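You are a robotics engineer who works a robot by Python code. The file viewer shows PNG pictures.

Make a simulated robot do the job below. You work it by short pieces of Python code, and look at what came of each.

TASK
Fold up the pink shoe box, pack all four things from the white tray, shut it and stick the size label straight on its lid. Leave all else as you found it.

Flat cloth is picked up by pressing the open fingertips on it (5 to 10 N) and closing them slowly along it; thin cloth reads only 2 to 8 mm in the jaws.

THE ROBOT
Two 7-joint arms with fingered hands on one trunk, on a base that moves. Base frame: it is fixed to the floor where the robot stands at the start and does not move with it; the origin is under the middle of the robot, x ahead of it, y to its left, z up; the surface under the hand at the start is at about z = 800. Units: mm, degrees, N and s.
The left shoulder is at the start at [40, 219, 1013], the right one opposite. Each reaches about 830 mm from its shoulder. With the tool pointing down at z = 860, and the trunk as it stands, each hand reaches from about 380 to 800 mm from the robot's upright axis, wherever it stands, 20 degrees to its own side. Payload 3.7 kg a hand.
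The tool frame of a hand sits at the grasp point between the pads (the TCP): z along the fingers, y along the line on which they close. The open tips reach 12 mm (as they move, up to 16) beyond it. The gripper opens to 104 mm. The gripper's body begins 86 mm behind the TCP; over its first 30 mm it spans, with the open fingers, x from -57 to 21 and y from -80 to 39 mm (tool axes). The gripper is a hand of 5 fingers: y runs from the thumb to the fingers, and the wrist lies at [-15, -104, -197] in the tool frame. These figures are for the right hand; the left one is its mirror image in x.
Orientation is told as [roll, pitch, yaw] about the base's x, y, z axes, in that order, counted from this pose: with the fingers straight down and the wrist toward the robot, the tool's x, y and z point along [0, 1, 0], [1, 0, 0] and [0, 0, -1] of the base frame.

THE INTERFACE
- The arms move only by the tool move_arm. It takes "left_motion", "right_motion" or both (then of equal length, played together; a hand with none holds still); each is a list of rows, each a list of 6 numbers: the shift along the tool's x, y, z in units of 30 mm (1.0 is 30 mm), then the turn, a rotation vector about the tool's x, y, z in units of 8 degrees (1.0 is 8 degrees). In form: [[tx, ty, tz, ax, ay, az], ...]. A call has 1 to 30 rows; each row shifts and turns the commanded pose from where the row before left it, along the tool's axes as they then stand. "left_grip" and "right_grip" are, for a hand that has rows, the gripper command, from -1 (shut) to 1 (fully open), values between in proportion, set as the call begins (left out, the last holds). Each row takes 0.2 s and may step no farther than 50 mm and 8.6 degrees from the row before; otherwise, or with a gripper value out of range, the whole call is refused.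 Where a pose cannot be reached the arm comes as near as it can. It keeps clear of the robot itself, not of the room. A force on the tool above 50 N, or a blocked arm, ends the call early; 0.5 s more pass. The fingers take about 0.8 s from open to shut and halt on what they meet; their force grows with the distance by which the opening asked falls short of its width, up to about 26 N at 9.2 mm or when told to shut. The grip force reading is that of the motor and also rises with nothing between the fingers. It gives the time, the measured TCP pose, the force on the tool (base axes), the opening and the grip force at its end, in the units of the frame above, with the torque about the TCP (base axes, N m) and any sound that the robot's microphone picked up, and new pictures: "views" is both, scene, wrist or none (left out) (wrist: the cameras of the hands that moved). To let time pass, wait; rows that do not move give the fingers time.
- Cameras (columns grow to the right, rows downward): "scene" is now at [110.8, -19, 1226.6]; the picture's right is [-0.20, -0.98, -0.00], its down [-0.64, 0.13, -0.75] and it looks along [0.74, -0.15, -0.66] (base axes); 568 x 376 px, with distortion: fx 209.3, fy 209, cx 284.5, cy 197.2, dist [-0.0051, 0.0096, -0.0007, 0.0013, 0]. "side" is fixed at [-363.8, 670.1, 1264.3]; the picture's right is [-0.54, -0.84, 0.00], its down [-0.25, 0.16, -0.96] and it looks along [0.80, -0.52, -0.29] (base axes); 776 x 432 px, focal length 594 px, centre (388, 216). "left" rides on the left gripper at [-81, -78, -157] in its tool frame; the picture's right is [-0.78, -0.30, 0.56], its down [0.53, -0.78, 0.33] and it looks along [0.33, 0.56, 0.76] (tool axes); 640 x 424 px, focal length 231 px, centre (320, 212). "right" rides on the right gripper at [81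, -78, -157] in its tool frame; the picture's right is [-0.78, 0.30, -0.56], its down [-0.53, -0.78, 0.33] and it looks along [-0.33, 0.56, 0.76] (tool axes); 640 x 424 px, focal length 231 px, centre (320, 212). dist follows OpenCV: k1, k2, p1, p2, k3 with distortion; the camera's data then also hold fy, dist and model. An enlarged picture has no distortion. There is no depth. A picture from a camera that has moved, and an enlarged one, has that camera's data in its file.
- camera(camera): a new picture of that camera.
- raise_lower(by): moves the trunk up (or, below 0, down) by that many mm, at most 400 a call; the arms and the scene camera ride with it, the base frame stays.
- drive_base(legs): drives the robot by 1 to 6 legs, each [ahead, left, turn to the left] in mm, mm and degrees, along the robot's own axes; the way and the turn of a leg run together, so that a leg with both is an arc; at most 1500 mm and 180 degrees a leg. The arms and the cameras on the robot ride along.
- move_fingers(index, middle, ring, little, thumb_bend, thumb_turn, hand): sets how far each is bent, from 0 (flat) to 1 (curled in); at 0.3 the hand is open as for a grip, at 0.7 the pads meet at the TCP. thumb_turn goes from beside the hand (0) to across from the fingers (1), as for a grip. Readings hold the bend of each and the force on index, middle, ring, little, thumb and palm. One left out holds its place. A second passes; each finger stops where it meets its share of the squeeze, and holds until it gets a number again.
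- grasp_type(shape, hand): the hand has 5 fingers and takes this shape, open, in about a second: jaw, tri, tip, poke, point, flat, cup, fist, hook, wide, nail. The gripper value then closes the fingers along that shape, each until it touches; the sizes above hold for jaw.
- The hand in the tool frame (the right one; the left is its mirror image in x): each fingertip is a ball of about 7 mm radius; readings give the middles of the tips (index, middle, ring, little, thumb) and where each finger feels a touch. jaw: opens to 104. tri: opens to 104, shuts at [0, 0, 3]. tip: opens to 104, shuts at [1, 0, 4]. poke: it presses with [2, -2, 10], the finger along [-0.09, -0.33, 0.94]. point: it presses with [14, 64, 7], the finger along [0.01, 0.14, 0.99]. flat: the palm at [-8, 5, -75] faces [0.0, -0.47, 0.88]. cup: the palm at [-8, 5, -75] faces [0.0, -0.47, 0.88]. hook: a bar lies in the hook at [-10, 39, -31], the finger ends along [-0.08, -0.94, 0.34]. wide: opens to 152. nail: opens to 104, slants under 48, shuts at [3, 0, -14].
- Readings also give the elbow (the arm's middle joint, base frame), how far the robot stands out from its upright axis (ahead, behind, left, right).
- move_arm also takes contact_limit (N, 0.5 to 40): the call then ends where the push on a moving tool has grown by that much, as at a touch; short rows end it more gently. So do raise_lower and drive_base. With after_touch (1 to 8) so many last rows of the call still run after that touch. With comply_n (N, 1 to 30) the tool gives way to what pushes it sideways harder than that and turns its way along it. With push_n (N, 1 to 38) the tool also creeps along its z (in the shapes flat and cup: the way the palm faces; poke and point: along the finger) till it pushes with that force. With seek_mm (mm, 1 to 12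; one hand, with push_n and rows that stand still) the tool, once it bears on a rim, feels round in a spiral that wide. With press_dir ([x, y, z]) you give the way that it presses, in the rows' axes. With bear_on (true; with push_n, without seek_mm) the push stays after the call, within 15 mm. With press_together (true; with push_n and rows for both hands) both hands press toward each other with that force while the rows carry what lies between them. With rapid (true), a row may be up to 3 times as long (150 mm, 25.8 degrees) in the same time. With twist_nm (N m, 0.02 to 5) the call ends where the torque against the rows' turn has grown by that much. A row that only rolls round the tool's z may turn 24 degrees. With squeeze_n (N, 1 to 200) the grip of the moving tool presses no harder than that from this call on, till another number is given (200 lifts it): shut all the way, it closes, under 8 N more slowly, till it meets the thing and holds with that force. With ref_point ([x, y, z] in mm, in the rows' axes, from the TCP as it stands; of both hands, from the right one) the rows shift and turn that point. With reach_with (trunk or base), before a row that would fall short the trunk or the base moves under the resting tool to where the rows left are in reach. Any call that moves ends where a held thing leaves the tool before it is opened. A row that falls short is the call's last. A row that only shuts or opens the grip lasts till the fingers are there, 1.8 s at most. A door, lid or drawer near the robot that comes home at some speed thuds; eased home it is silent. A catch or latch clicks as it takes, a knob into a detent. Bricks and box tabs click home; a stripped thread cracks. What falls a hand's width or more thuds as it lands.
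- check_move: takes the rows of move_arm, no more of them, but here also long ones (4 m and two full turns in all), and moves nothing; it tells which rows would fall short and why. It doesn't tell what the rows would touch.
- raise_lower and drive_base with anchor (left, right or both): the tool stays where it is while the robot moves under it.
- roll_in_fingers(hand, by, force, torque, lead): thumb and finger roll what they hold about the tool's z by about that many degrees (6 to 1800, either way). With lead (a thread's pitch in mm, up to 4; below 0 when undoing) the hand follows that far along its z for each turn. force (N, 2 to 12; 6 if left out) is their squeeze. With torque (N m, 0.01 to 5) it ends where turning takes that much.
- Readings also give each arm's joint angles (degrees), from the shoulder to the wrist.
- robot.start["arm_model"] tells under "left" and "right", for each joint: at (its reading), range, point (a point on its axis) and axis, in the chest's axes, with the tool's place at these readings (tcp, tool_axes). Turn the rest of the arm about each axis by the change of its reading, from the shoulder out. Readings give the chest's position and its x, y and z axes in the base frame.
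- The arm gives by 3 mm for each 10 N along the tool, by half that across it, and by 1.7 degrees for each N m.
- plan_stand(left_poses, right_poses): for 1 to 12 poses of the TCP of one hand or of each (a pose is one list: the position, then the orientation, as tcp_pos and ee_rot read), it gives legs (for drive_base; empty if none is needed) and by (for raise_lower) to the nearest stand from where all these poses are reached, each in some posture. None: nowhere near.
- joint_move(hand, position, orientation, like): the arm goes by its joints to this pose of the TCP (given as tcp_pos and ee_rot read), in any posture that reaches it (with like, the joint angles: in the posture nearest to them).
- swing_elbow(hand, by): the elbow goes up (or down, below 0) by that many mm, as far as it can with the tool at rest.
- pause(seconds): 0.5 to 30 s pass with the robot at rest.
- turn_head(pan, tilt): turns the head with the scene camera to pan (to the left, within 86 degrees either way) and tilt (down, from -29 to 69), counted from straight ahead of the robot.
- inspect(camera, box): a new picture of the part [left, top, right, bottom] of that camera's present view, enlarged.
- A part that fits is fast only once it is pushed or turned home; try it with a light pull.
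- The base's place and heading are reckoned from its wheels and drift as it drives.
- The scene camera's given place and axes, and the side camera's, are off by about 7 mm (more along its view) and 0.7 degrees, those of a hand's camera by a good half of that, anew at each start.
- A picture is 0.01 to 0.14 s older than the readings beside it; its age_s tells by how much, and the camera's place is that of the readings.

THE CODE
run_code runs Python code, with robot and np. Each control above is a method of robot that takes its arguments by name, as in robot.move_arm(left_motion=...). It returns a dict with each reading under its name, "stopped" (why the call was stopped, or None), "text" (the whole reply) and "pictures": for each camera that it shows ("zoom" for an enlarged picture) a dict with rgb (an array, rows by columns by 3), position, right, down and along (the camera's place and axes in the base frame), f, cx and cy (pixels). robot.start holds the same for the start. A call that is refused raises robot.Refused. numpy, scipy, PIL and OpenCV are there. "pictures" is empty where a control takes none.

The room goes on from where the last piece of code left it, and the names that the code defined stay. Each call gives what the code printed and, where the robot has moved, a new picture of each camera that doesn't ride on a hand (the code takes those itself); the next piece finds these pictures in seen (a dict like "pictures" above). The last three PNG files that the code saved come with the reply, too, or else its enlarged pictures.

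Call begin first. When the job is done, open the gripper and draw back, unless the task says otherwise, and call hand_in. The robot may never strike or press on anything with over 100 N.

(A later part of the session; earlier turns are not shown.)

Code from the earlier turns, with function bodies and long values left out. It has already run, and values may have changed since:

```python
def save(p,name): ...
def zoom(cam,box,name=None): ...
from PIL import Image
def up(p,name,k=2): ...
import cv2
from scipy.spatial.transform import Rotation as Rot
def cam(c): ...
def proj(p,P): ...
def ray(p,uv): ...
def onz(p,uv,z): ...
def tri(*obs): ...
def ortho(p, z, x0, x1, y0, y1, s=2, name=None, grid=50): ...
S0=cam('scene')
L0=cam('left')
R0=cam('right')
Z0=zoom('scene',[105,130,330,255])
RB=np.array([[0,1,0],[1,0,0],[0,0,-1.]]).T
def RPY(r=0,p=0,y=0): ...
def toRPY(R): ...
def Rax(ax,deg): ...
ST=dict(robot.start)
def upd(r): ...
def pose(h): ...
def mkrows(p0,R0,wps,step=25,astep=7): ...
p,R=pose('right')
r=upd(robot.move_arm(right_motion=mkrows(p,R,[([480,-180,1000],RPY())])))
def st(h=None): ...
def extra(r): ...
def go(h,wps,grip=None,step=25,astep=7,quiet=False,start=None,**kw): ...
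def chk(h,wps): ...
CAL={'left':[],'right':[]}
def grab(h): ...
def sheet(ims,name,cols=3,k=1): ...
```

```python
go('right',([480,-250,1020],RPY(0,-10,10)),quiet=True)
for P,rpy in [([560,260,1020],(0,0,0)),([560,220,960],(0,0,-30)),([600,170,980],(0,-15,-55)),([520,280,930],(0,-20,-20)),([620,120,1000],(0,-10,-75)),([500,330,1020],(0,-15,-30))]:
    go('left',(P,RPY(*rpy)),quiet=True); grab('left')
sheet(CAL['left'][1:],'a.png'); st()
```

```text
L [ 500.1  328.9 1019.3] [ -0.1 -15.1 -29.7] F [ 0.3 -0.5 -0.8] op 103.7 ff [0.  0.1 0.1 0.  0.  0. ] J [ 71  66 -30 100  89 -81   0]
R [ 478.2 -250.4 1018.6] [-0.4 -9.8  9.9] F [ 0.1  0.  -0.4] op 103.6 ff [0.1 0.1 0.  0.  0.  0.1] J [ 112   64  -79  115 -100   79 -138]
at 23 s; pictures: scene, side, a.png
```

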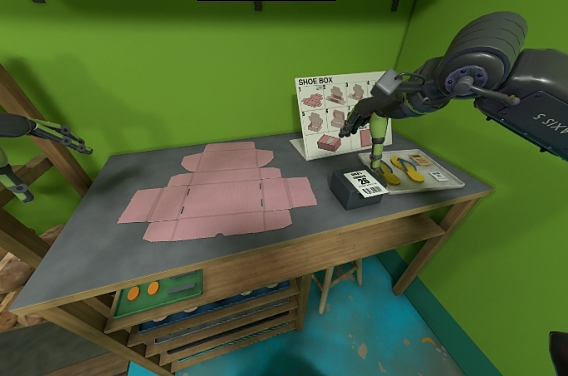

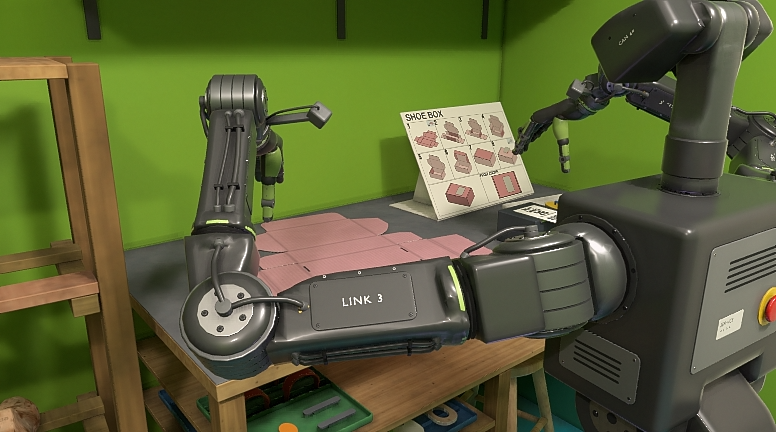

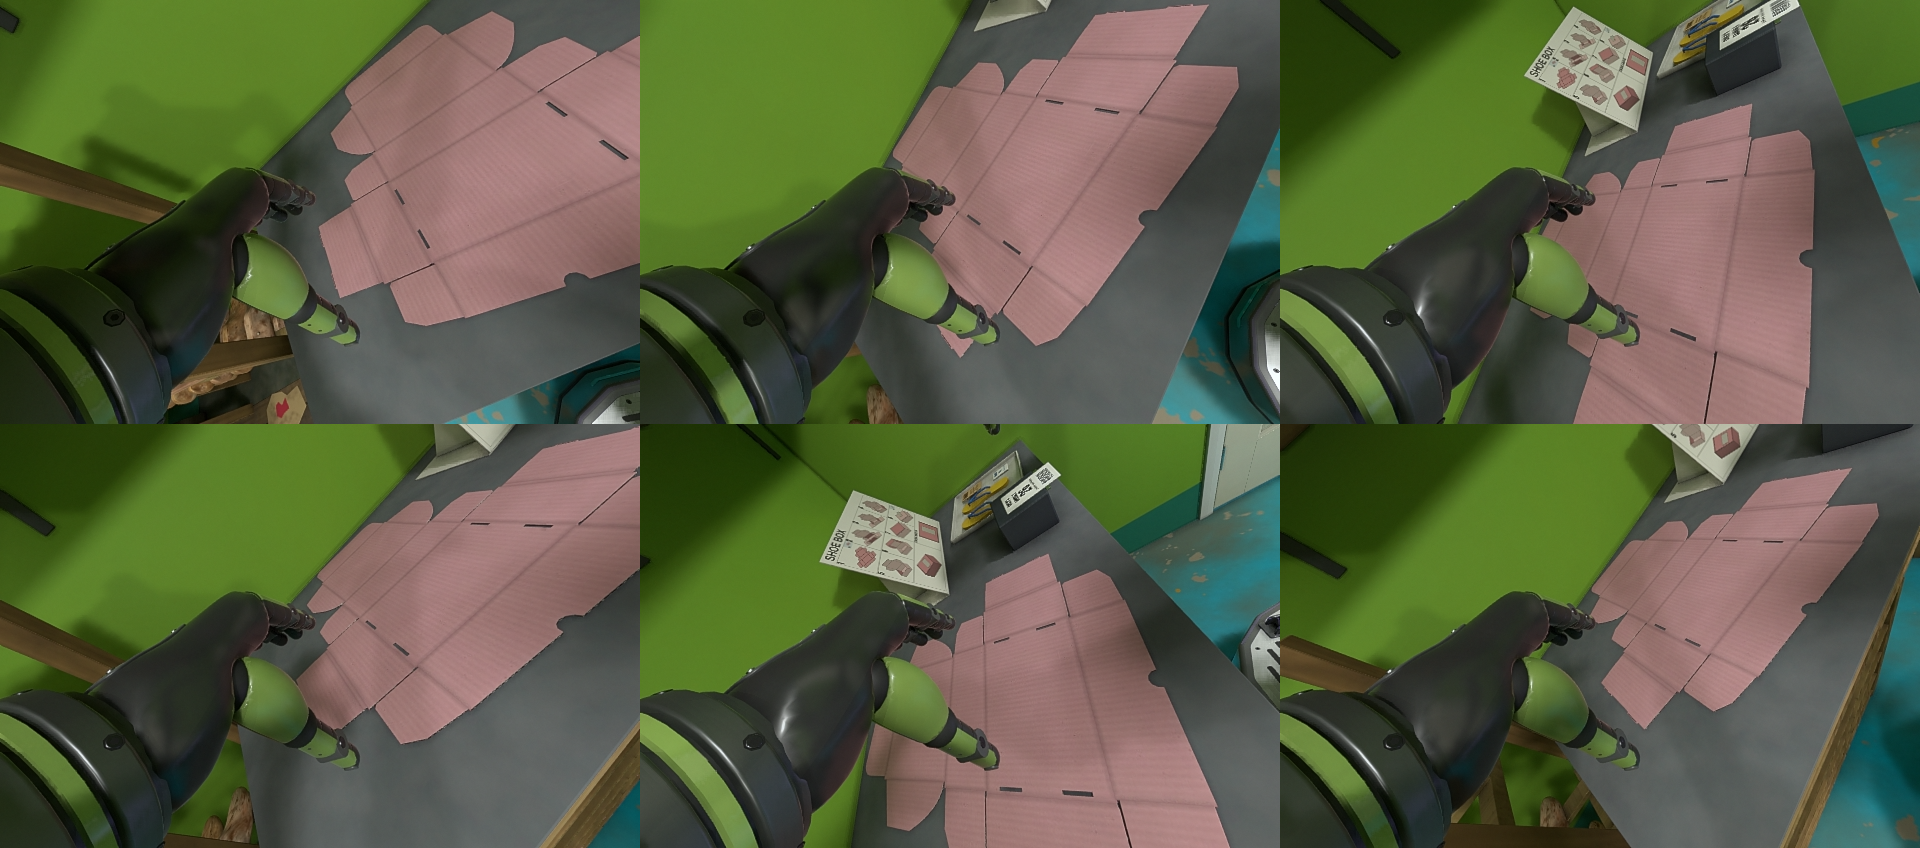

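```python
from scipy.optimize import least_squares
ref=CAL['left'][3]
Image.fromarray(np.vstack([ortho(CAL['left'][2],808,440,1030,-250,400,1.6)])).save('a.png')
def patch(p,c,z,half,s=3):
    return ortho(p,z,c[0]-half,c[0]+half,c[1]-half,c[1]+half,s,grid=0)
def feat(im): 
    im=im.astype(np.float32); return cv2.GaussianBlur(im[...,0]*1.0,(0,0),1.5)
# features from the first right-hand map (z=802)
F0={'sLb':(682,177),'sLf':(599,182),'sRb':(670,-54),'sRf':(587,-49),'notch':(483,73),'earFR':(481,-110),'inRf':(547,-213),'inRb':(693,-221),'earBR':(770,-127),'wingR':(900,-130),'gapR':(784,-62)}
F1={'sLb':(684,195),'sLf':(600,199),'sRb':(672,-41),'sRf':(588,-36),'notch':(483,87),'earFL':(500,270),'earBL':(792,258),'inLb':(725,360),'gapL':(800,192)}
TPL={}
for k,c in F1.items(): TPL[k]=(L0,c)
for k,c in F0.items():
    if k not in TPL: TPL[k]=(R0,c)
views=[('left',p) for p in CAL['left']]+[('right',p) for p in CAL['right']]+[('scene',Z0)]
ZR=808
OBS=[]
for k,(p0,c) in TPL.items():
    c=onz(p0,proj(p0,[c[0],c[1],802]),ZR); hf=20
    T=feat(patch(p0,c,ZR,hf))
    for vi,(h,p) in enumerate(views):
        uv=proj(p,c); H,W=p['rgb'].shape[:2]
        if not(12<uv[0]<W-12 and 12<uv[1]<H-12): continue
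        I=feat(patch(p,c,ZR,hf+22)); m=cv2.matchTemplate(I,T,cv2.TM_CCOEFF_NORMED); _,mx,_,l=cv2.minMaxLoc(m)
        if mx<(0.75 if k[0]=='s' else .9): continue
        X=np.array([c[0]-(l[1]/3-22),c[1]-(l[0]/3-22),ZR]); OBS.append((k,vi,proj(p,X)))
print(len(OBS),{k:sum(o[0]==k for o in OBS) for k in TPL})
keys=list(TPL)
def corr(p,c6):
    q=dict(p); Rc=np.array([p['right'],p['down'],p['along']]).T
    q['position']=np.array(p['position'])+Rc@c6[:3]; Rn=Rc@Rot.from_rotvec(np.radians(c6[3:6])).as_matrix()
    q['right'],q['down'],q['along']=Rn.T; return q
ci={'left':0,'right':1,'scene':2}
def res(x):
    C=x[:18].reshape(3,6); P=x[18:].reshape(-1,3); qs=[corr(p,C[ci[h]]) for h,p in views]
    r=[(proj(qs[vi],P[keys.index(k)])-uv)/(1.0 if views[vi][0]!='scene' else 2) for k,vi,uv in OBS]
    return np.r_[np.concatenate(r),(C/np.array([[5,5,5,.5,.5,.5]]*2+[[8,8,10,.7,.7,.7]])).ravel()*.5]
x0=np.r_[np.zeros(18),np.array([[*TPL[k][1],ZR] for k in keys]).ravel()]
sol=least_squares(res,x0,loss='soft_l1',f_scale=.7)
np.set_printoptions(precision=2)
print(sol.x[:18].reshape(3,6)); 
for k,P in zip(keys,sol.x[18:].reshape(-1,3)): print(k,P)
rr=res(sol.x)[:2*len(OBS)].reshape(-1,2); print(np.sqrt((rr**2).sum(1)).round(1))
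np.set_printoptions(precision=1)
```

```text
163 {'sLb': 13, 'sLf': 14, 'sRb': 14, 'sRf': 13, 'notch': 14, 'earFL': 9, 'earBL': 11, 'inLb': 1, 'gapL': 11, 'earFR': 10, 'inRf': 8, 'inRb': 10, 'earBR': 13, 'wingR': 10, 'gapR': 12}
[[ 1.57  0.96  1.99  0.03  0.28  0.03]
 [-9.8  -2.17 -4.78  0.28  0.03  0.22]
 [-6.18 -1.55 -7.69  0.3  -0.   -0.33]]
sLb [681.88 191.67 801.34]
sLf [598.55 195.93 801.46]
sRb [668.75 -42.24 802.05]
sRf [585.58 -37.02 801.96]
notch [481.63  85.85 802.01]
earFL [499.31 266.92 801.95]
earBL [788.26 253.16 801.69]
inLb [731.29 366.35 784.79]
gapL [796.75 188.4  801.03]
earFR [478.54 -97.94 802.5 ]
inRf [ 544.42 -200.72  802.75]
inRb [ 690.99 -209.56  801.87]
earBR [ 768.37 -114.87  802.91]
wingR [ 898.85 -117.05  803.68]
gapR [784.15 -49.85 801.75]
[0.2 0.1 0.1 0.3 0.3 0.6 1.3 0.4 1.  0.2 0.8 0.5 0.1 0.2 0.4 0.2 0.6 0.1 0.3 0.6 1.6 0.4 1.3 0.3 0.8 0.7 0.1 0.2 0.2 0.2 0.4 0.2 0.4 0.7 1.1 0.4 1.  0.4 0.3
 0.6 0.  0.3 0.3 0.5 0.5 0.6 0.9 1.4 0.1 0.7 0.5 0.3 0.7 0.1 0.4 0.1 0.5 0.8 0.5 0.8 0.9 1.5 0.6 0.8 0.3 1.2 0.6 0.1 0.1 0.1 0.2 0.2 1.2 0.5 0.9 0.1 0.1 0.4
 0.2 0.7 0.3 0.4 0.7 0.8 0.6 0.9 0.4 0.1 0.  0.4 0.2 0.3 0.4 0.6 0.4 1.1 0.2 0.6 0.5 0.1 0.2 0.6 1.  0.9 1.3 0.4 0.7 0.3 0.6 0.1 0.4 0.8 0.9 1.1 0.4 1.  0.6
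 0.1 0.4 0.5 0.4 0.4 0.7 0.9 0.7 0.6 0.6 0.1 0.4 0.3 0.4 0.3 0.3 0.3 0.5 1.  0.5 0.8 0.3 0.3 0.1 0.6 0.3 0.2 0.3 0.4 1.2 0.7 5.7 0.1 0.2 0.5 0.1 0.2 0.4 0.2
 0.5 0.6 1.1 0.4 0.5 0.5 0.2]
at 23 s; pictures: a.png
```

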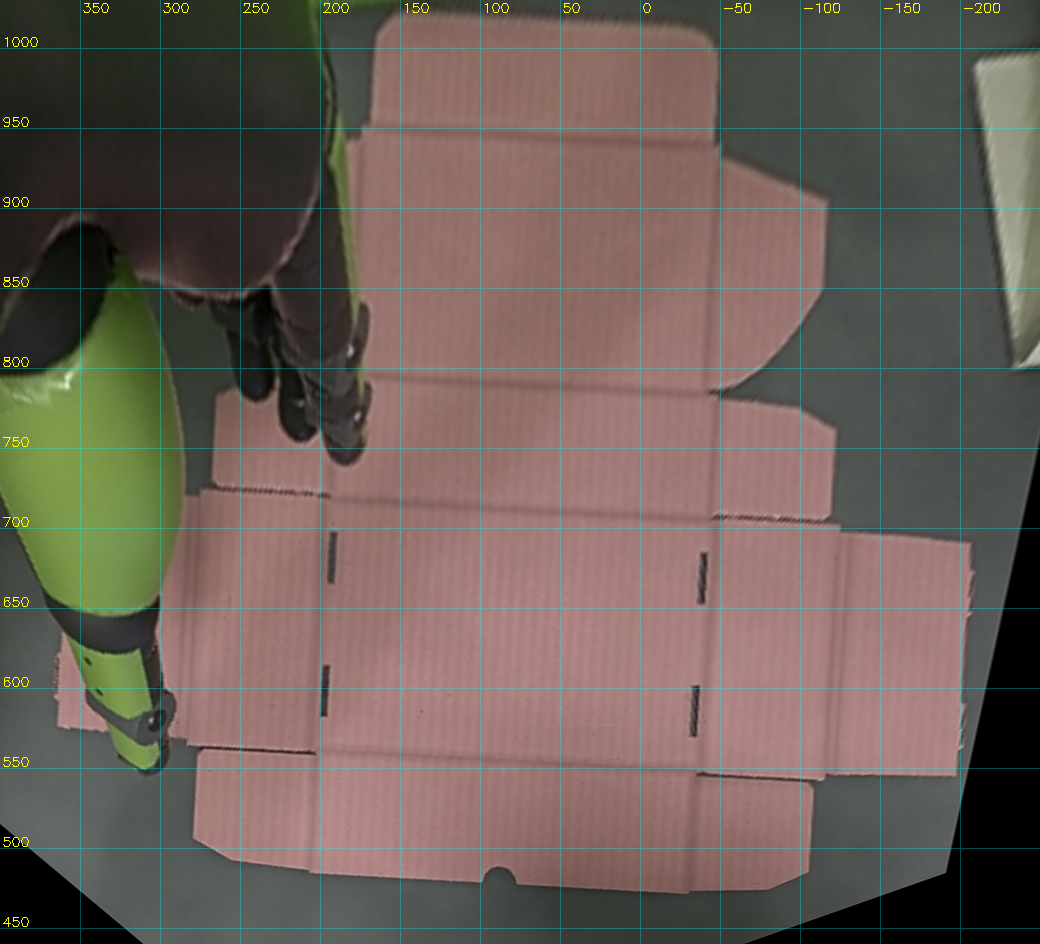

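```python
CC={h:sol.x[:18].reshape(3,6)[i].copy() for h,i in ci.items()}; CC['side']=np.zeros(6)
def camc(c): return corr(cam(c),CC[c])
def zoomc(c,box,name=None): return corr(zoom(c,box,name),CC[c])
def tips(h):
    p,R=pose(h); return p+np.array(ST[h+'_fingertips'])@R.T
def mark(p,pts,col=(255,0,0),im=None,r=None):
    im=np.ascontiguousarray(p['rgb'].copy()) if im is None else im
    for P in np.atleast_2d(pts):
        uv=proj(p,P); rad=2 if r is None else max(1,int(r*p['f']/max(10,(P-p['position'])@p['along'])))
        if abs(uv).max()<5000: cv2.circle(im,(int(uv[0]),int(uv[1])),rad,col,1,cv2.LINE_AA)
    return im
ims=[]
for h,box in (('left',[230,150,420,360]),('right',[220,150,410,360])):
    z=zoom(h,box); im=mark(z,tips(h),(255,0,0),r=7); im=mark(corr(z,CC[h]),tips(h),(0,255,255),im,r=7); ims.append(im)
sheet(ims,'a.png',2,1.5)
ims=[]
for h in('left','right'):
    uv=proj(cam('scene'),pose(h)[0]); z=zoom('scene',[max(0,uv[0]-50),uv[1]-40,max(0,uv[0]-50)+100,uv[1]+40]); im=mark(z,tips(h),(255,0,0),r=7); im=mark(corr(z,CC['scene']),tips(h),(0,255,255),im,r=7); ims.append(im)
sheet(ims,'b.png',2,1.3)
```

```text
at 23 s; pictures: a.png, b.png
```

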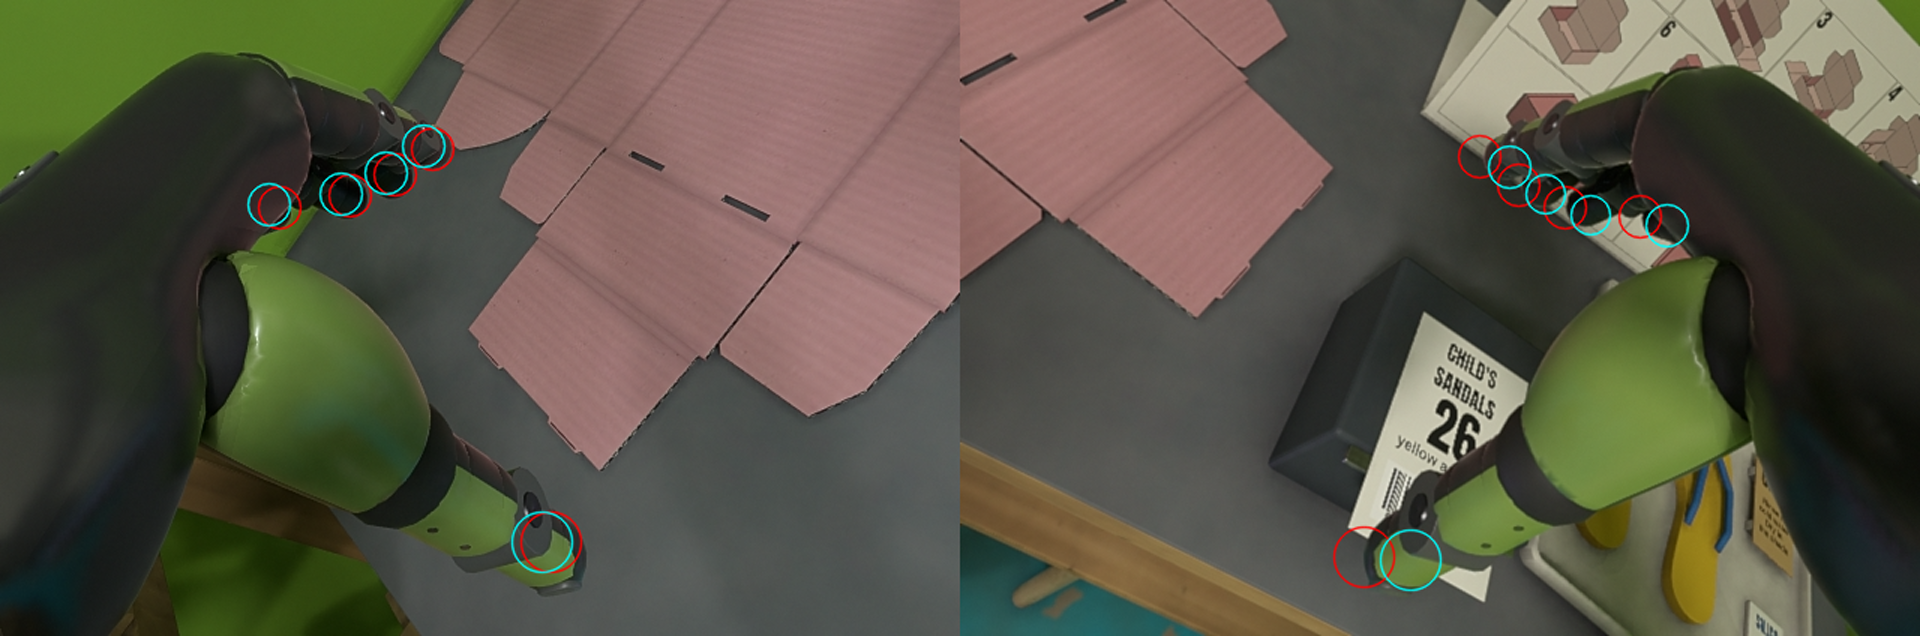

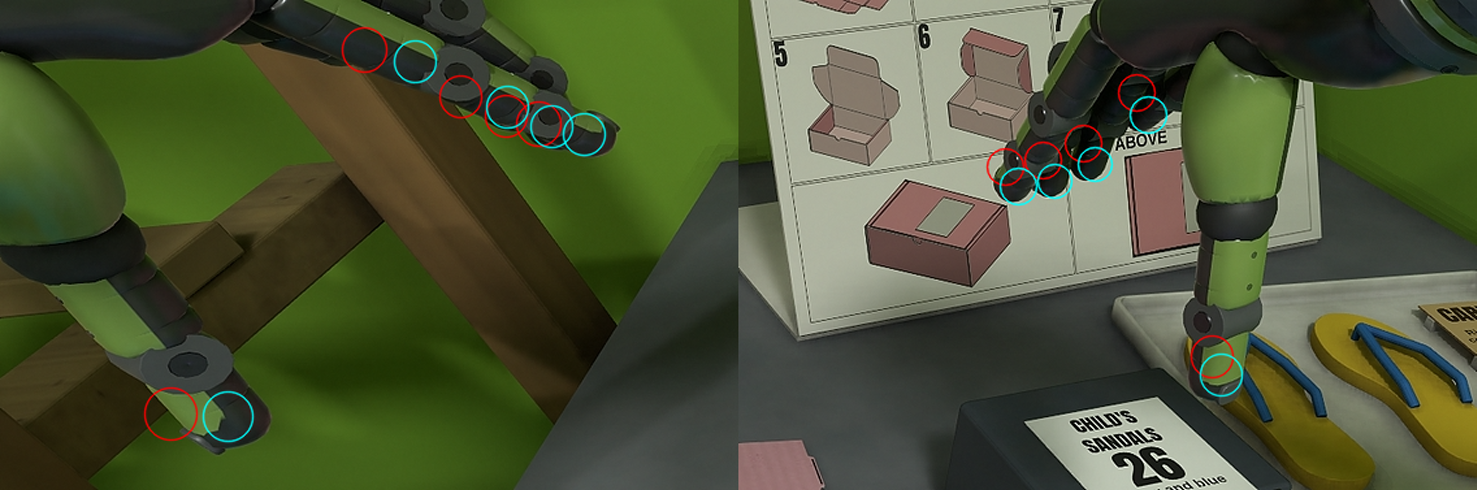

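```python
def orthoB(p,z,BF,u0,u1,v0,v1,s=2,name=None,grid=20):
    c=np.array([BF[0],BF[1],0.]); Rz=Rax('z',BF[2]); q=dict(p)
    q['position']=Rz.T@(np.array(p['position'])-c)
    for k in('right','down','along'): q[k]=Rz.T@np.array(p[k])
    return ortho(q,z,u0,u1,v0,v1,s,name,grid)
BF=[633.7,77.1,-3.2]
orthoB(corr(CAL['left'][2],CC['left']),802.5,BF,-170,400,-300,100,2.5,'a.png')
orthoB(corr(CAL['right'][1],CC['right']),802.5,BF,-170,200,-300,100,3,'b.png')
ortho(camc('scene'),800,250,1200,-900,750,.9,'c.png',100);
```

```text
at 23 s; pictures: a.png, b.png, c.png
```

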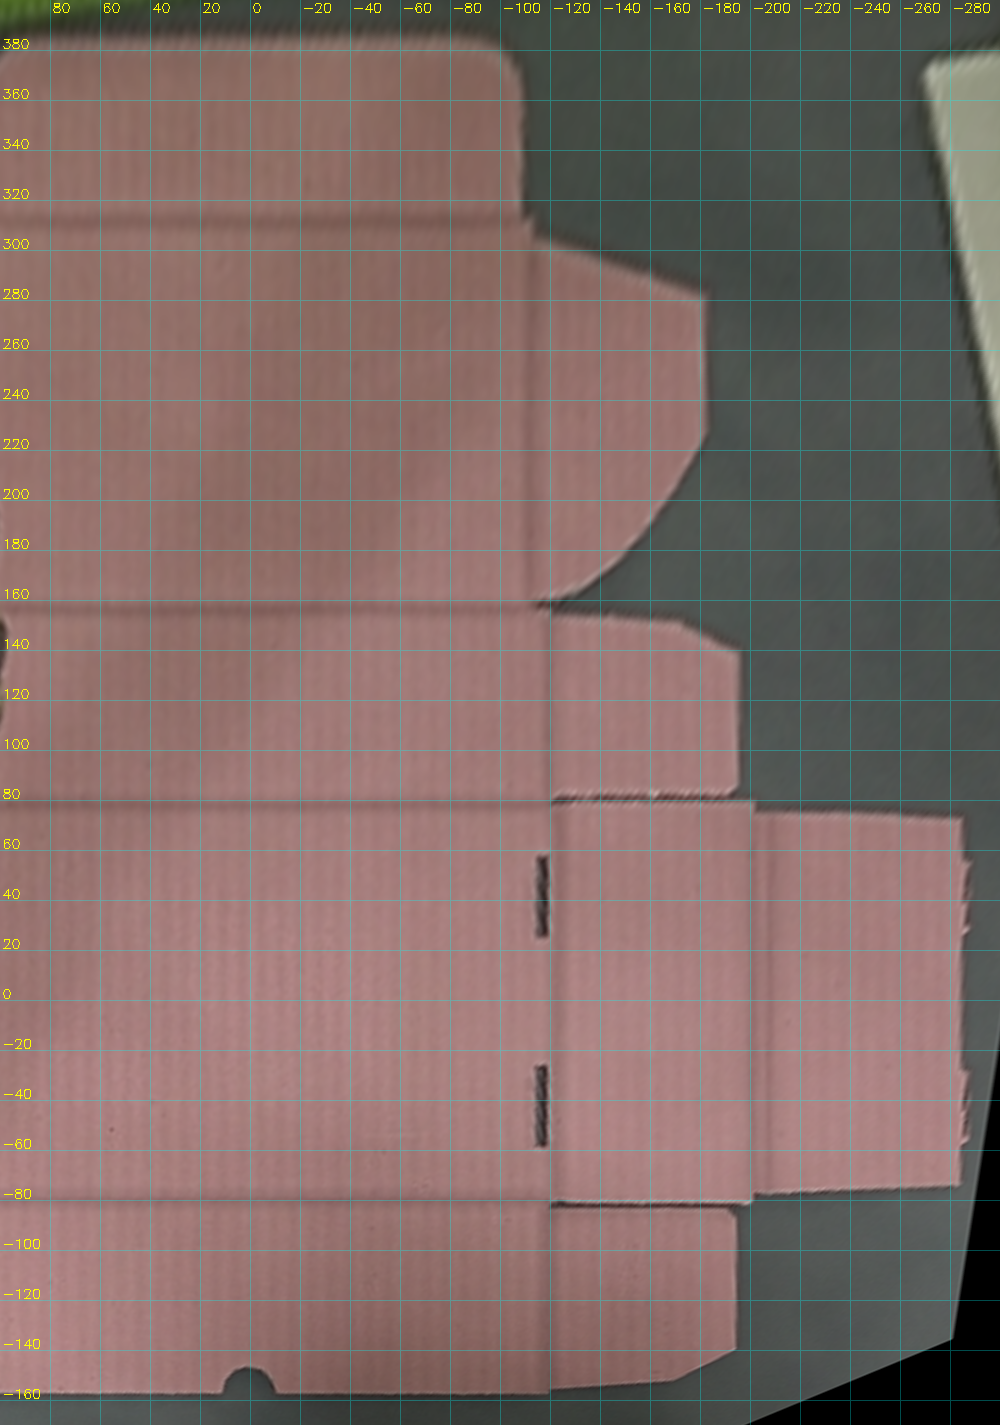

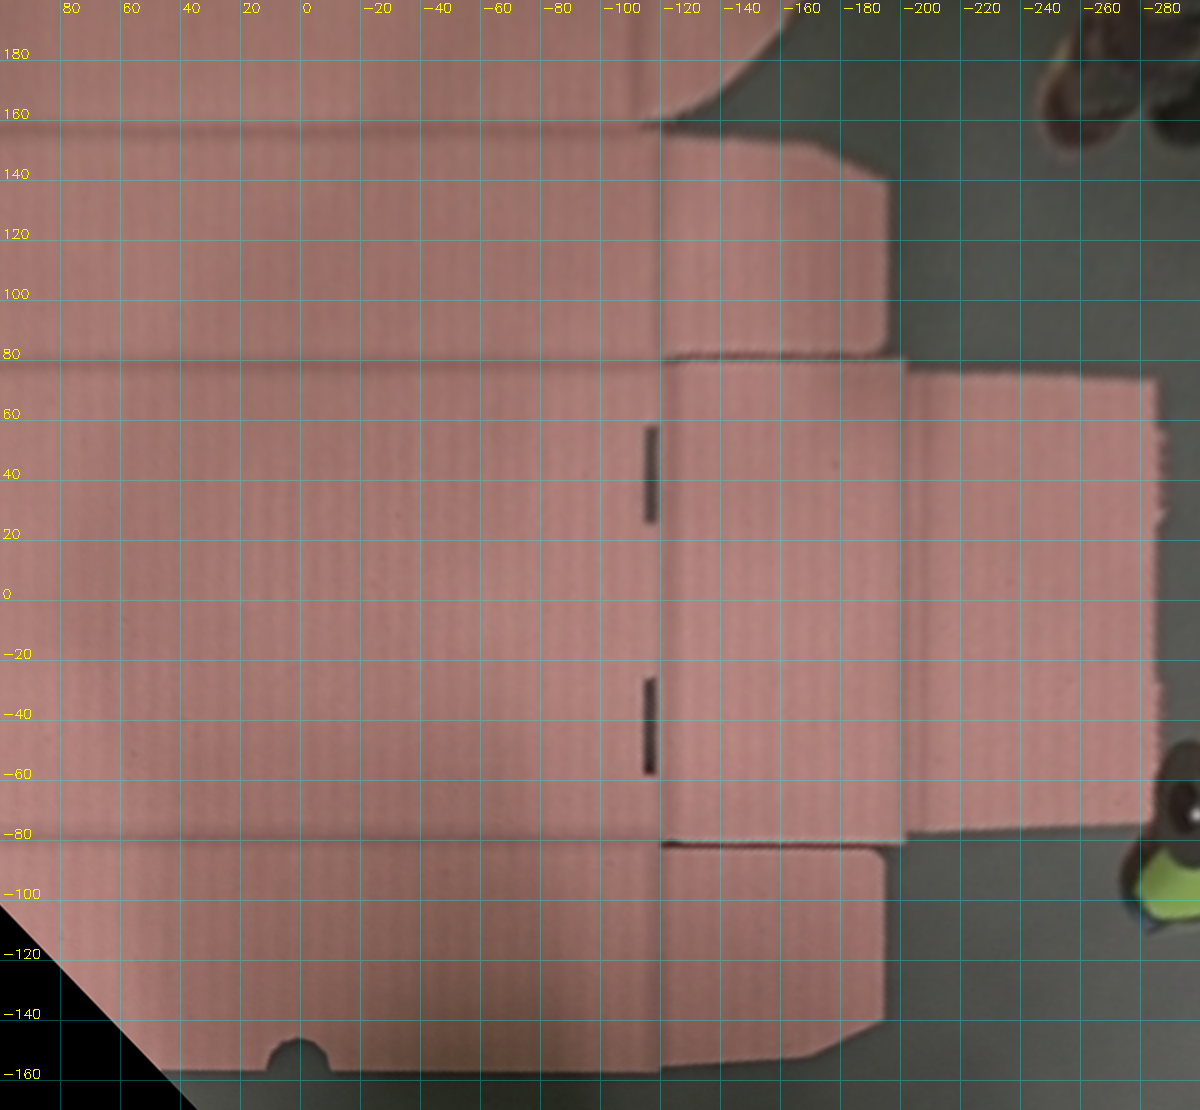

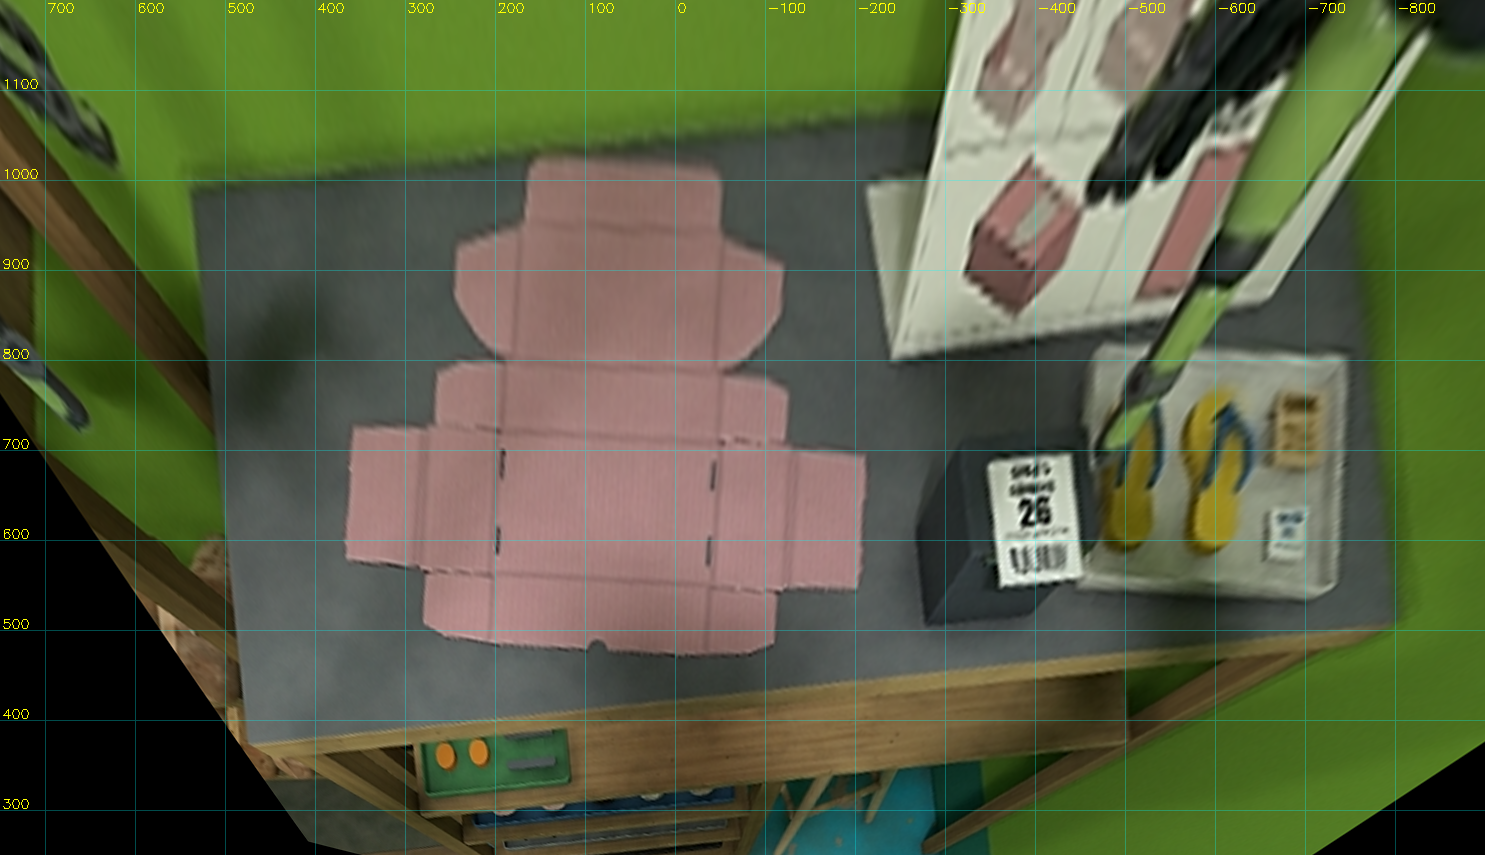

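```python
AM=robot.start['arm_model']
def fk(h,q,full=False):
    m=AM[h]; Rw=np.eye(3); t=np.zeros(3); pts=[];axs=[]
    for i in range(7):
        a=np.array(m['axis'][i]);a=a/np.linalg.norm(a); c=np.array(m['point'][i])
        pts.append(Rw@c+t); axs.append(Rw@a)
        th=np.radians(q[i]-m['at'][i]); K=np.array([[0,-a[2],a[1]],[a[2],0,-a[0]],[-a[1],a[0],0]])
        Ri=np.eye(3)+np.sin(th)*K+(1-np.cos(th))*K@K
        t=t+Rw@(c-Ri@c); Rw=Rw@Ri
    C=np.array(ST['chest axes']).T; c0=np.array(ST['chest position'])
    p=C@(Rw@np.array(m['tcp'])+t)+c0; R=C@Rw@np.array(m['tool_axes']).T
    if full: return p,R,np.array(pts)@C.T+c0,np.array(axs)@C.T
    return p,R
for h in('left','right'):
    p,R=fk(h,ST[h+'_joint angles']); print(p,toRPY(R),pose(h)[0])
def ik(h,P,R,q0,it=60,null=True):
    q=np.array(q0,float); rg=np.array(AM[h]['range']); mid=rg.mean(1); half=(rg[:,1]-rg[:,0])/2
    for k in range(it):
        p,Rc,pts,axs=fk(h,q,True); e=np.r_[(P-p)/200,Rot.from_matrix(R@Rc.T).as_rotvec()]
        J=np.vstack([np.cross(axs,p-pts).T/200,axs.T]); Jp=J.T@np.linalg.inv(J@J.T+1e-3*np.eye(6))
        dq=Jp@e
        if null and k<it-15:
            s=(q-mid)/half; dq+=(np.eye(7)-Jp@J)@(-.25*s**5-0.03*s)
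        dq=np.degrees(dq); dq*=min(1,15/max(1e-9,abs(dq).max())); q=np.clip(q+dq,rg[:,0]+1,rg[:,1]-1)
    p,Rc=fk(h,q); return q,np.linalg.norm(P-p),np.degrees(Rot.from_matrix(R@Rc.T).magnitude())
q,e,ea=ik('right',np.array([500,-200,1080.]),RPY(0,-20,20),[100,60,-60,110,80,-80,30]); print(q,e,ea)
go('right',([500,-200,1080.],RPY(0,-20,20)))
r=upd(robot.joint_move(hand='right',position=[500,-200,1080.],orientation=[0,-20,20],like=list(map(float,q)))); extra(r); st()
```

```text
[ 497.8  331.2 1021. ] [ -0.2 -15.2 -29.6] [ 500.1  328.9 1019.3]
[ 477.  -248.  1021.4] [-0.5 -9.9 10. ] [ 478.2 -250.4 1018.6]
[ 98.9  56.1 -57.1 110.3  76.5 -78.9  34.4] 2.2914314707516465e-13 1.447217550178185e-14
R [ 503.2 -199.6 1079.4] [  0.1 -19.9  19.7] F [ 0.2  0.1 -0.2] op 103.6 ff [0.  0.  0.  0.  0.  0.1] J [ 113   59  -75  110  -99   71 -144]
   err [-3.2 -0.4  0.6] 0.3
L [ 500.   328.6 1019.2] [  0.  -15.  -29.8] F [ 0.4 -0.5  0.3] op 103.7 ff [0.1 0.  0.1 0.1 0.1 0. ] J [ 73  66 -32  99  90 -81   0]
R [ 500.  -199.7 1078.7] [  0.2 -20.   20. ] F [ 0.   0.8 -0.2] op 103.6 ff [0.1 0.  0.  0.  0.1 0. ] J [103  57 -62 110  79 -77  35]
at 30 s; pictures: scene, side
```

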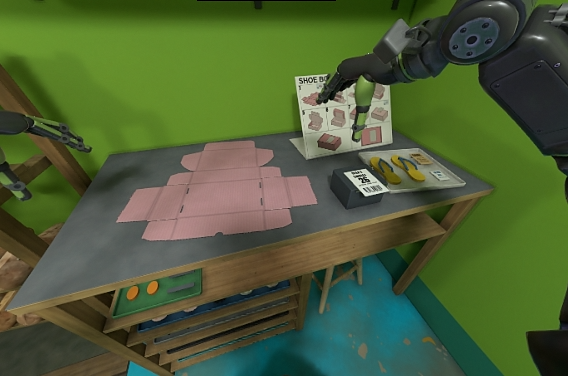

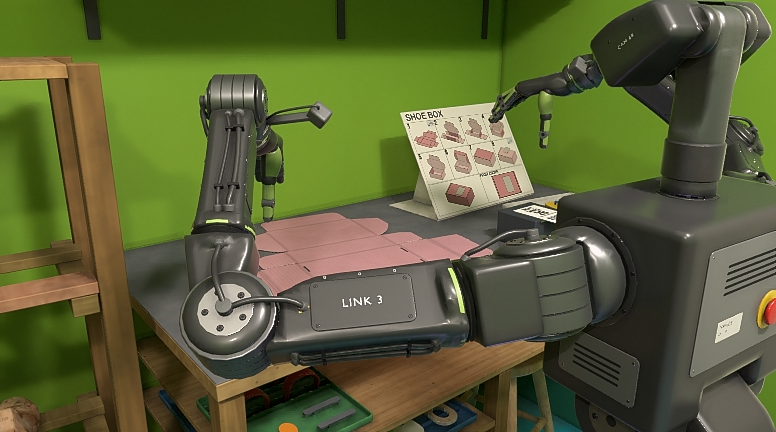

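```python
def shape(h,s):
    r=upd(robot.grasp_type(shape=s,hand=h)); extra(r); return r
def grip(h,g,n=3,**kw):
    r=upd(robot.move_arm(**{h+'_motion':[[0]*6]*n,h+'_grip':g},**kw)); extra(r); return r
def head(pan,tilt):
    r=upd(robot.turn_head(pan=pan,tilt=tilt)); return r
def look(c,P,half=60,name=None,asp=1.5):
    p=camc(c); uv=proj(p,np.array(P,float)); H,W=p['rgb'].shape[:2]
    d=(np.array(P)-p['position'])@p['along']; hp=half*p['f']/d; hw=min(hp*asp,W/2); hp=min(hp,H/2)
    x0=np.clip(uv[0]-hw,0,W-2*hw); y0=np.clip(uv[1]-hp,0,H-2*hp)
    return zoomc(c,[x0,y0,x0+2*hw,y0+2*hp],name)
go('right',([430,-20,1080],RPY(0,0,85)))
head(0,25)
shape('right','nail')
ims=[]
for g in (1,.3,-.1,-.4,-.7,-1):
    grip('right',g); print(g,ST['right_opening'],ST['right_fingertips'],ST['right_bend'])
    ims.append(look('scene',pose('right')[0]+[0,0,20],60))
sheet(ims,'a.png')
```

```text
R [ 430.   -20.3 1080.7] [-0.1  0.3 85.2] F [0.  0.1 0.1] op 103.6 ff [0. 0. 0. 0. 0. 0.] J [104  23 -58  82 111 -93 -14]
   err [ 0.   0.3 -0.7] 0.4
1 104.0 [[-0.6, 57.9, 2.4], [-8.8, -3.1, -47.0], [-25.1, -7.1, -55.1], [-35.5, -8.2, -62.6], [0.9, -61.0, 2.6]] [0.3, 0.93, 0.95, 0.96, 0.3, 0.97]
0.3 68.5 [[-0.3, 39.9, 0.7], [-9.1, -4.0, -47.4], [-25.2, -7.4, -56.1], [-37.4, -8.1, -62.3], [-0.9, -40.5, 0.9]] [0.46, 0.93, 0.95, 0.96, 0.42, 1.0]
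-0.1 47.0 [[0.8, 29.9, -13.6], [-9.2, -2.4, -46.6], [-25.2, -7.4, -56.1], [-35.9, -8.4, -61.6], [0.7, -30.4, -13.8]] [0.61, 0.93, 0.95, 0.96, 0.39, 1.0]
-0.4 30.4 [[1.8, 23.5, -14.2], [-8.8, -4.1, -46.9], [-25.2, -6.9, -54.2], [-35.9, -8.4, -61.6], [2.1, -22.5, -15.2]] [0.7, 0.93, 0.95, 0.96, 0.5, 1.0]
-0.7 16.1 [[2.9, 14.7, -14.0], [-8.8, -4.1, -46.9], [-25.1, -6.7, -55.9], [-35.9, -8.4, -61.6], [3.3, -15.7, -15.2]] [0.73, 0.93, 0.95, 0.96, 0.5, 1.0]
-1 0.0 [[4.8, 3.1, -14.0], [-9.3, -4.0, -55.6], [-24.9, -6.7, -63.2], [-35.8, -7.2, -68.7], [3.4, -6.9, -16.5]] [0.77, 0.98, 1.0, 1.0, 0.5, 1.0]
at 43 s; pictures: scene, side, a.png
```

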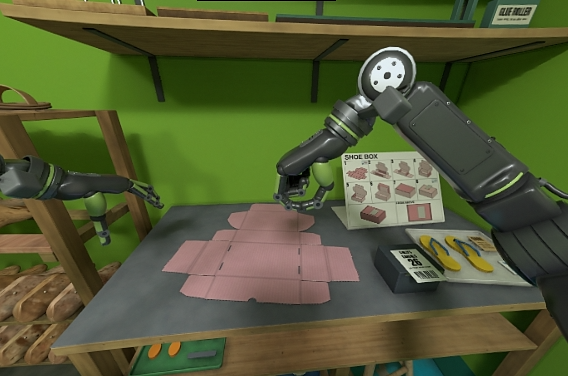

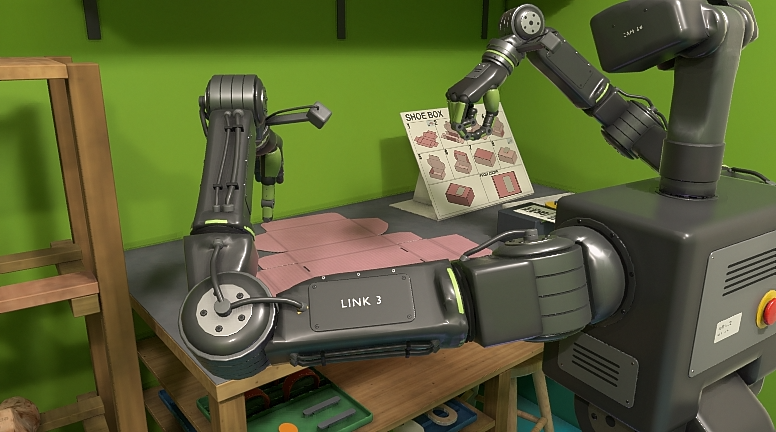

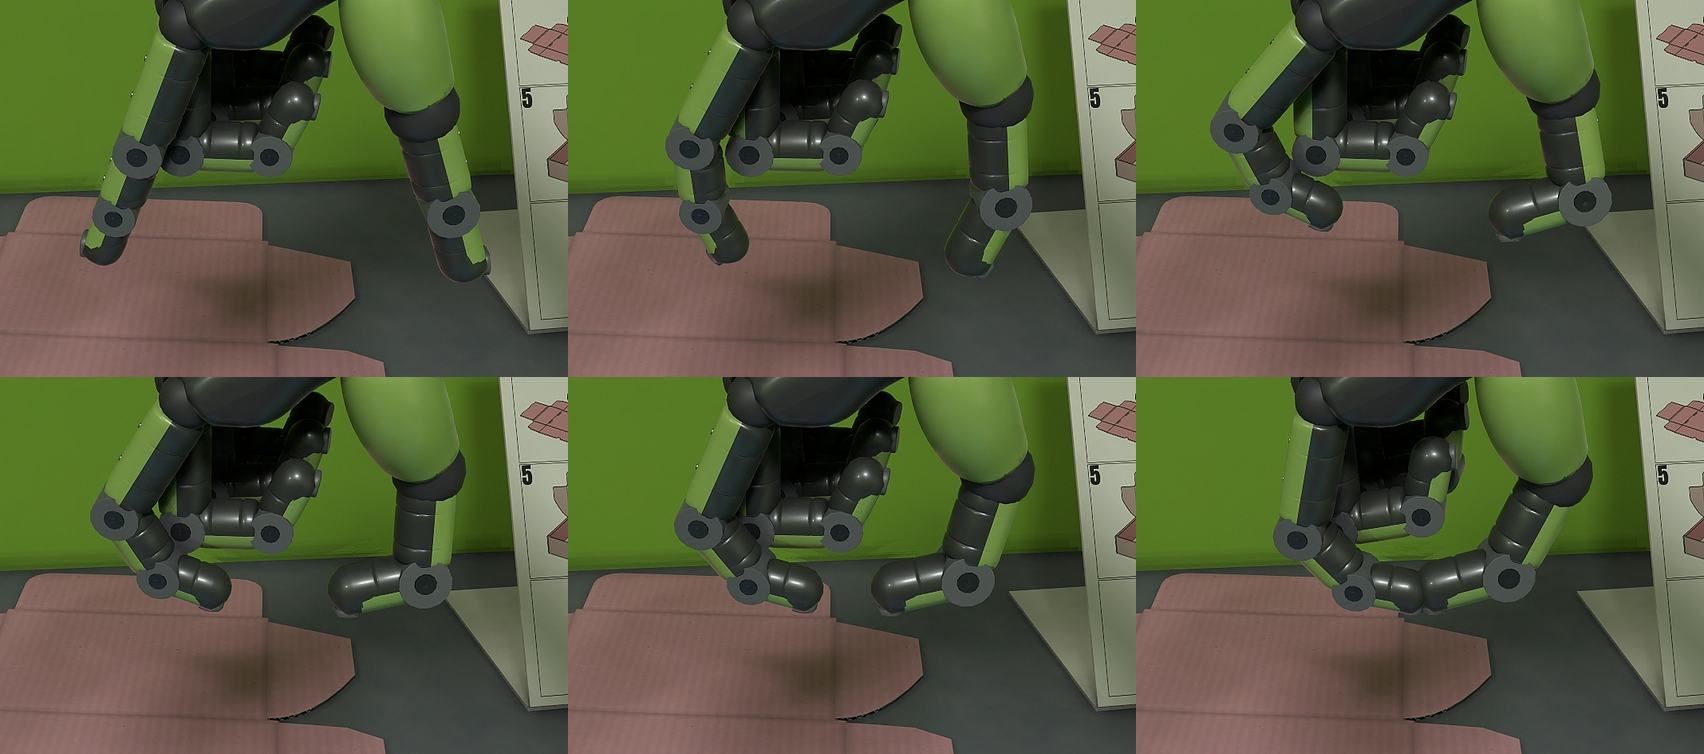

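```python
S=camc('scene')
def onplane(p,uv,P0,n):
    o,d=ray(p,uv); n=np.array(n,float); return o+d*((np.array(P0)-o)@n)/(d@n)
wallP=[1050,0,0]; walln=[np.cos(np.radians(6)),np.sin(np.radians(6)),0]
for uv in [(200,61),(280,60),(440,62)]: print('shelf back',onplane(S,uv,wallP,walln))
zs=onplane(S,(280,60),wallP,walln)[2]
for uv in [(100,27),(280,25),(440,25)]: print('shelf front',onz(S,uv,zs))
head(0,48)
grip('right',-0.3)
go('right',[([500,-150,950],RPY(0,0,40)),([500,-185,830],RPY(0,0,0))])
p,R=pose('right')
go('right',([500,-185,790],RPY(0,0,0),20),contact_limit=3)
print(tips('right')); print(ST['text'])
```

```text
shelf back [1016.4  320.  1384.9]
shelf back [1047.    28.6 1394.3]
shelf back [1114.5 -613.2 1398.4]
shelf front [ 680.3  407.7 1394.3]
shelf front [ 647.8   19.7 1394.3]
shelf front [ 650.3 -303.6 1394.3]
R [ 498.8 -184.5  828.8] [ 0.4 -0.4 -0.3] F [-0.4 -0.7 -0.2] op 35.7 ff [0. 0. 0. 0. 0. 0.] J [ 83  52 -77 117  56 -82  65]
   err [ 1.2 -0.5  1.2] 0.6
  >> stopped in row 20 (right hand): the force on the tool changed by as much as was asked; the commanded pose now lies on the row's line, as far along as the tool got
R [ 501.2 -183.5  794.1] [-0.2  0.2 -0.1] F [-0.7  0.3  1.6] op 35.9 ff [1.7 0.  0.  0.  0.  0.1] J [ 79  51 -79 116  51 -79  66]
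   err [-1.2 -1.5 -4.1] 0.3
[[ 526.2 -181.6  808.1]
 [ 498.  -193.2  841.1]
 [ 494.6 -207.8  849.9]
 [ 493.6 -218.9  856.6]
 [ 475.5 -181.1  808.6]]
clock: 53.2
left_tcp_pos: [500.0, 329.0, 1018.9]
left_ee_rot: [-0.1, -14.9, -29.8]
left_force: [-0.4, -0.7, 0.4]
left_torque: [0.01, 0.0, 0.05]
left_opening: 103.7
left_gripper_force: 0.0
left_shape: jaw
left_bend: [0.3, 0.3, 0.3, 0.3, 0.3, 0.97]
left_finger forces: [0.0, 0.1, 0.0, 0.0, 0.0, 0.0]
left_fingertips: [[-5.1, 57.8, 3.1], [11.2, 58.6, 3.7], [27.9, 59.5, -0.2], [42.2, 56.9, -18.8], [0.3, -58.9, 2.2]]
left_joint angles: [73.3, 65.7, -31.6, 98.8, 89.6, -81.5, -0.4]
left_elbow: [177.1, 503.9, 981.9]
right_tcp_pos: [501.2, -183.5, 794.1]
right_ee_rot: [-0.2, 0.2, -0.1]
right_force: [-0.7, 0.3, 1.6]
right_torque: [0.0, -0.03, 0.01]
right_opening: 35.9
right_gripper_force: 0.1
right_shape: nail
right_bend: [0.67, 0.93, 0.95, 0.96, 0.47, 1.0]
right_finger forces: [1.7, 0.0, 0.0, 0.0, 0.0, 0.1]
right_fingertips: [[1.9, 24.9, -14.1], [-9.9, -3.3, -47.0], [-24.5, -6.8, -55.7], [-35.6, -7.8, -62.3], [2.3, -25.8, -14.4]]
right_touch: [[6.0, 22.1, -6.8], -, -, -, -]
right_joint angles: [78.9, 51.1, -79.2, 116.2, 51.0, -79.1, 66.1]
right_elbow: [252.7, -454.6, 966.7]
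right joints allow a turn about the tool's z of: [120.0, -210.0]
trunk travel left (down, up): [-243.0, 228.0]
robot x, y, heading: [0.0, 2.0, -0.1]
stands out: [575.0, 421.0, 577.0, 520.0]
chest position: [0.0, 1.2, 1006.0]
chest axes: [[1.0, 0.0, -0.001], [0.0, 1.0, -0.0007], [0.001, 0.0007, 1.0]]
head pan, tilt: [0.0, 48.0]
stopped in row 20 (right hand): the force on the tool changed by as much as was asked; the commanded pose now lies on the row's line, as far along as the tool got
at 53 s; pictures: scene, side
```

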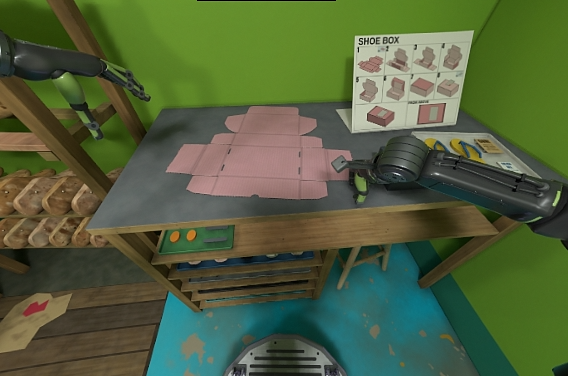

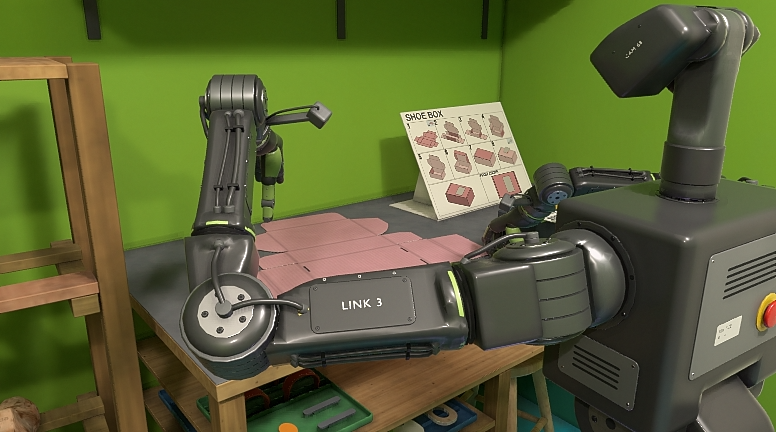

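```python
go('right',([500,-170,900],RPY(0,0,10)),quiet=True)
head(45,25); S=camc('scene'); D=camc('side')
sheet([S],'a.png',1,2); head(5,48)
```

```text
at 58 s; pictures: scene, side, a.png
```

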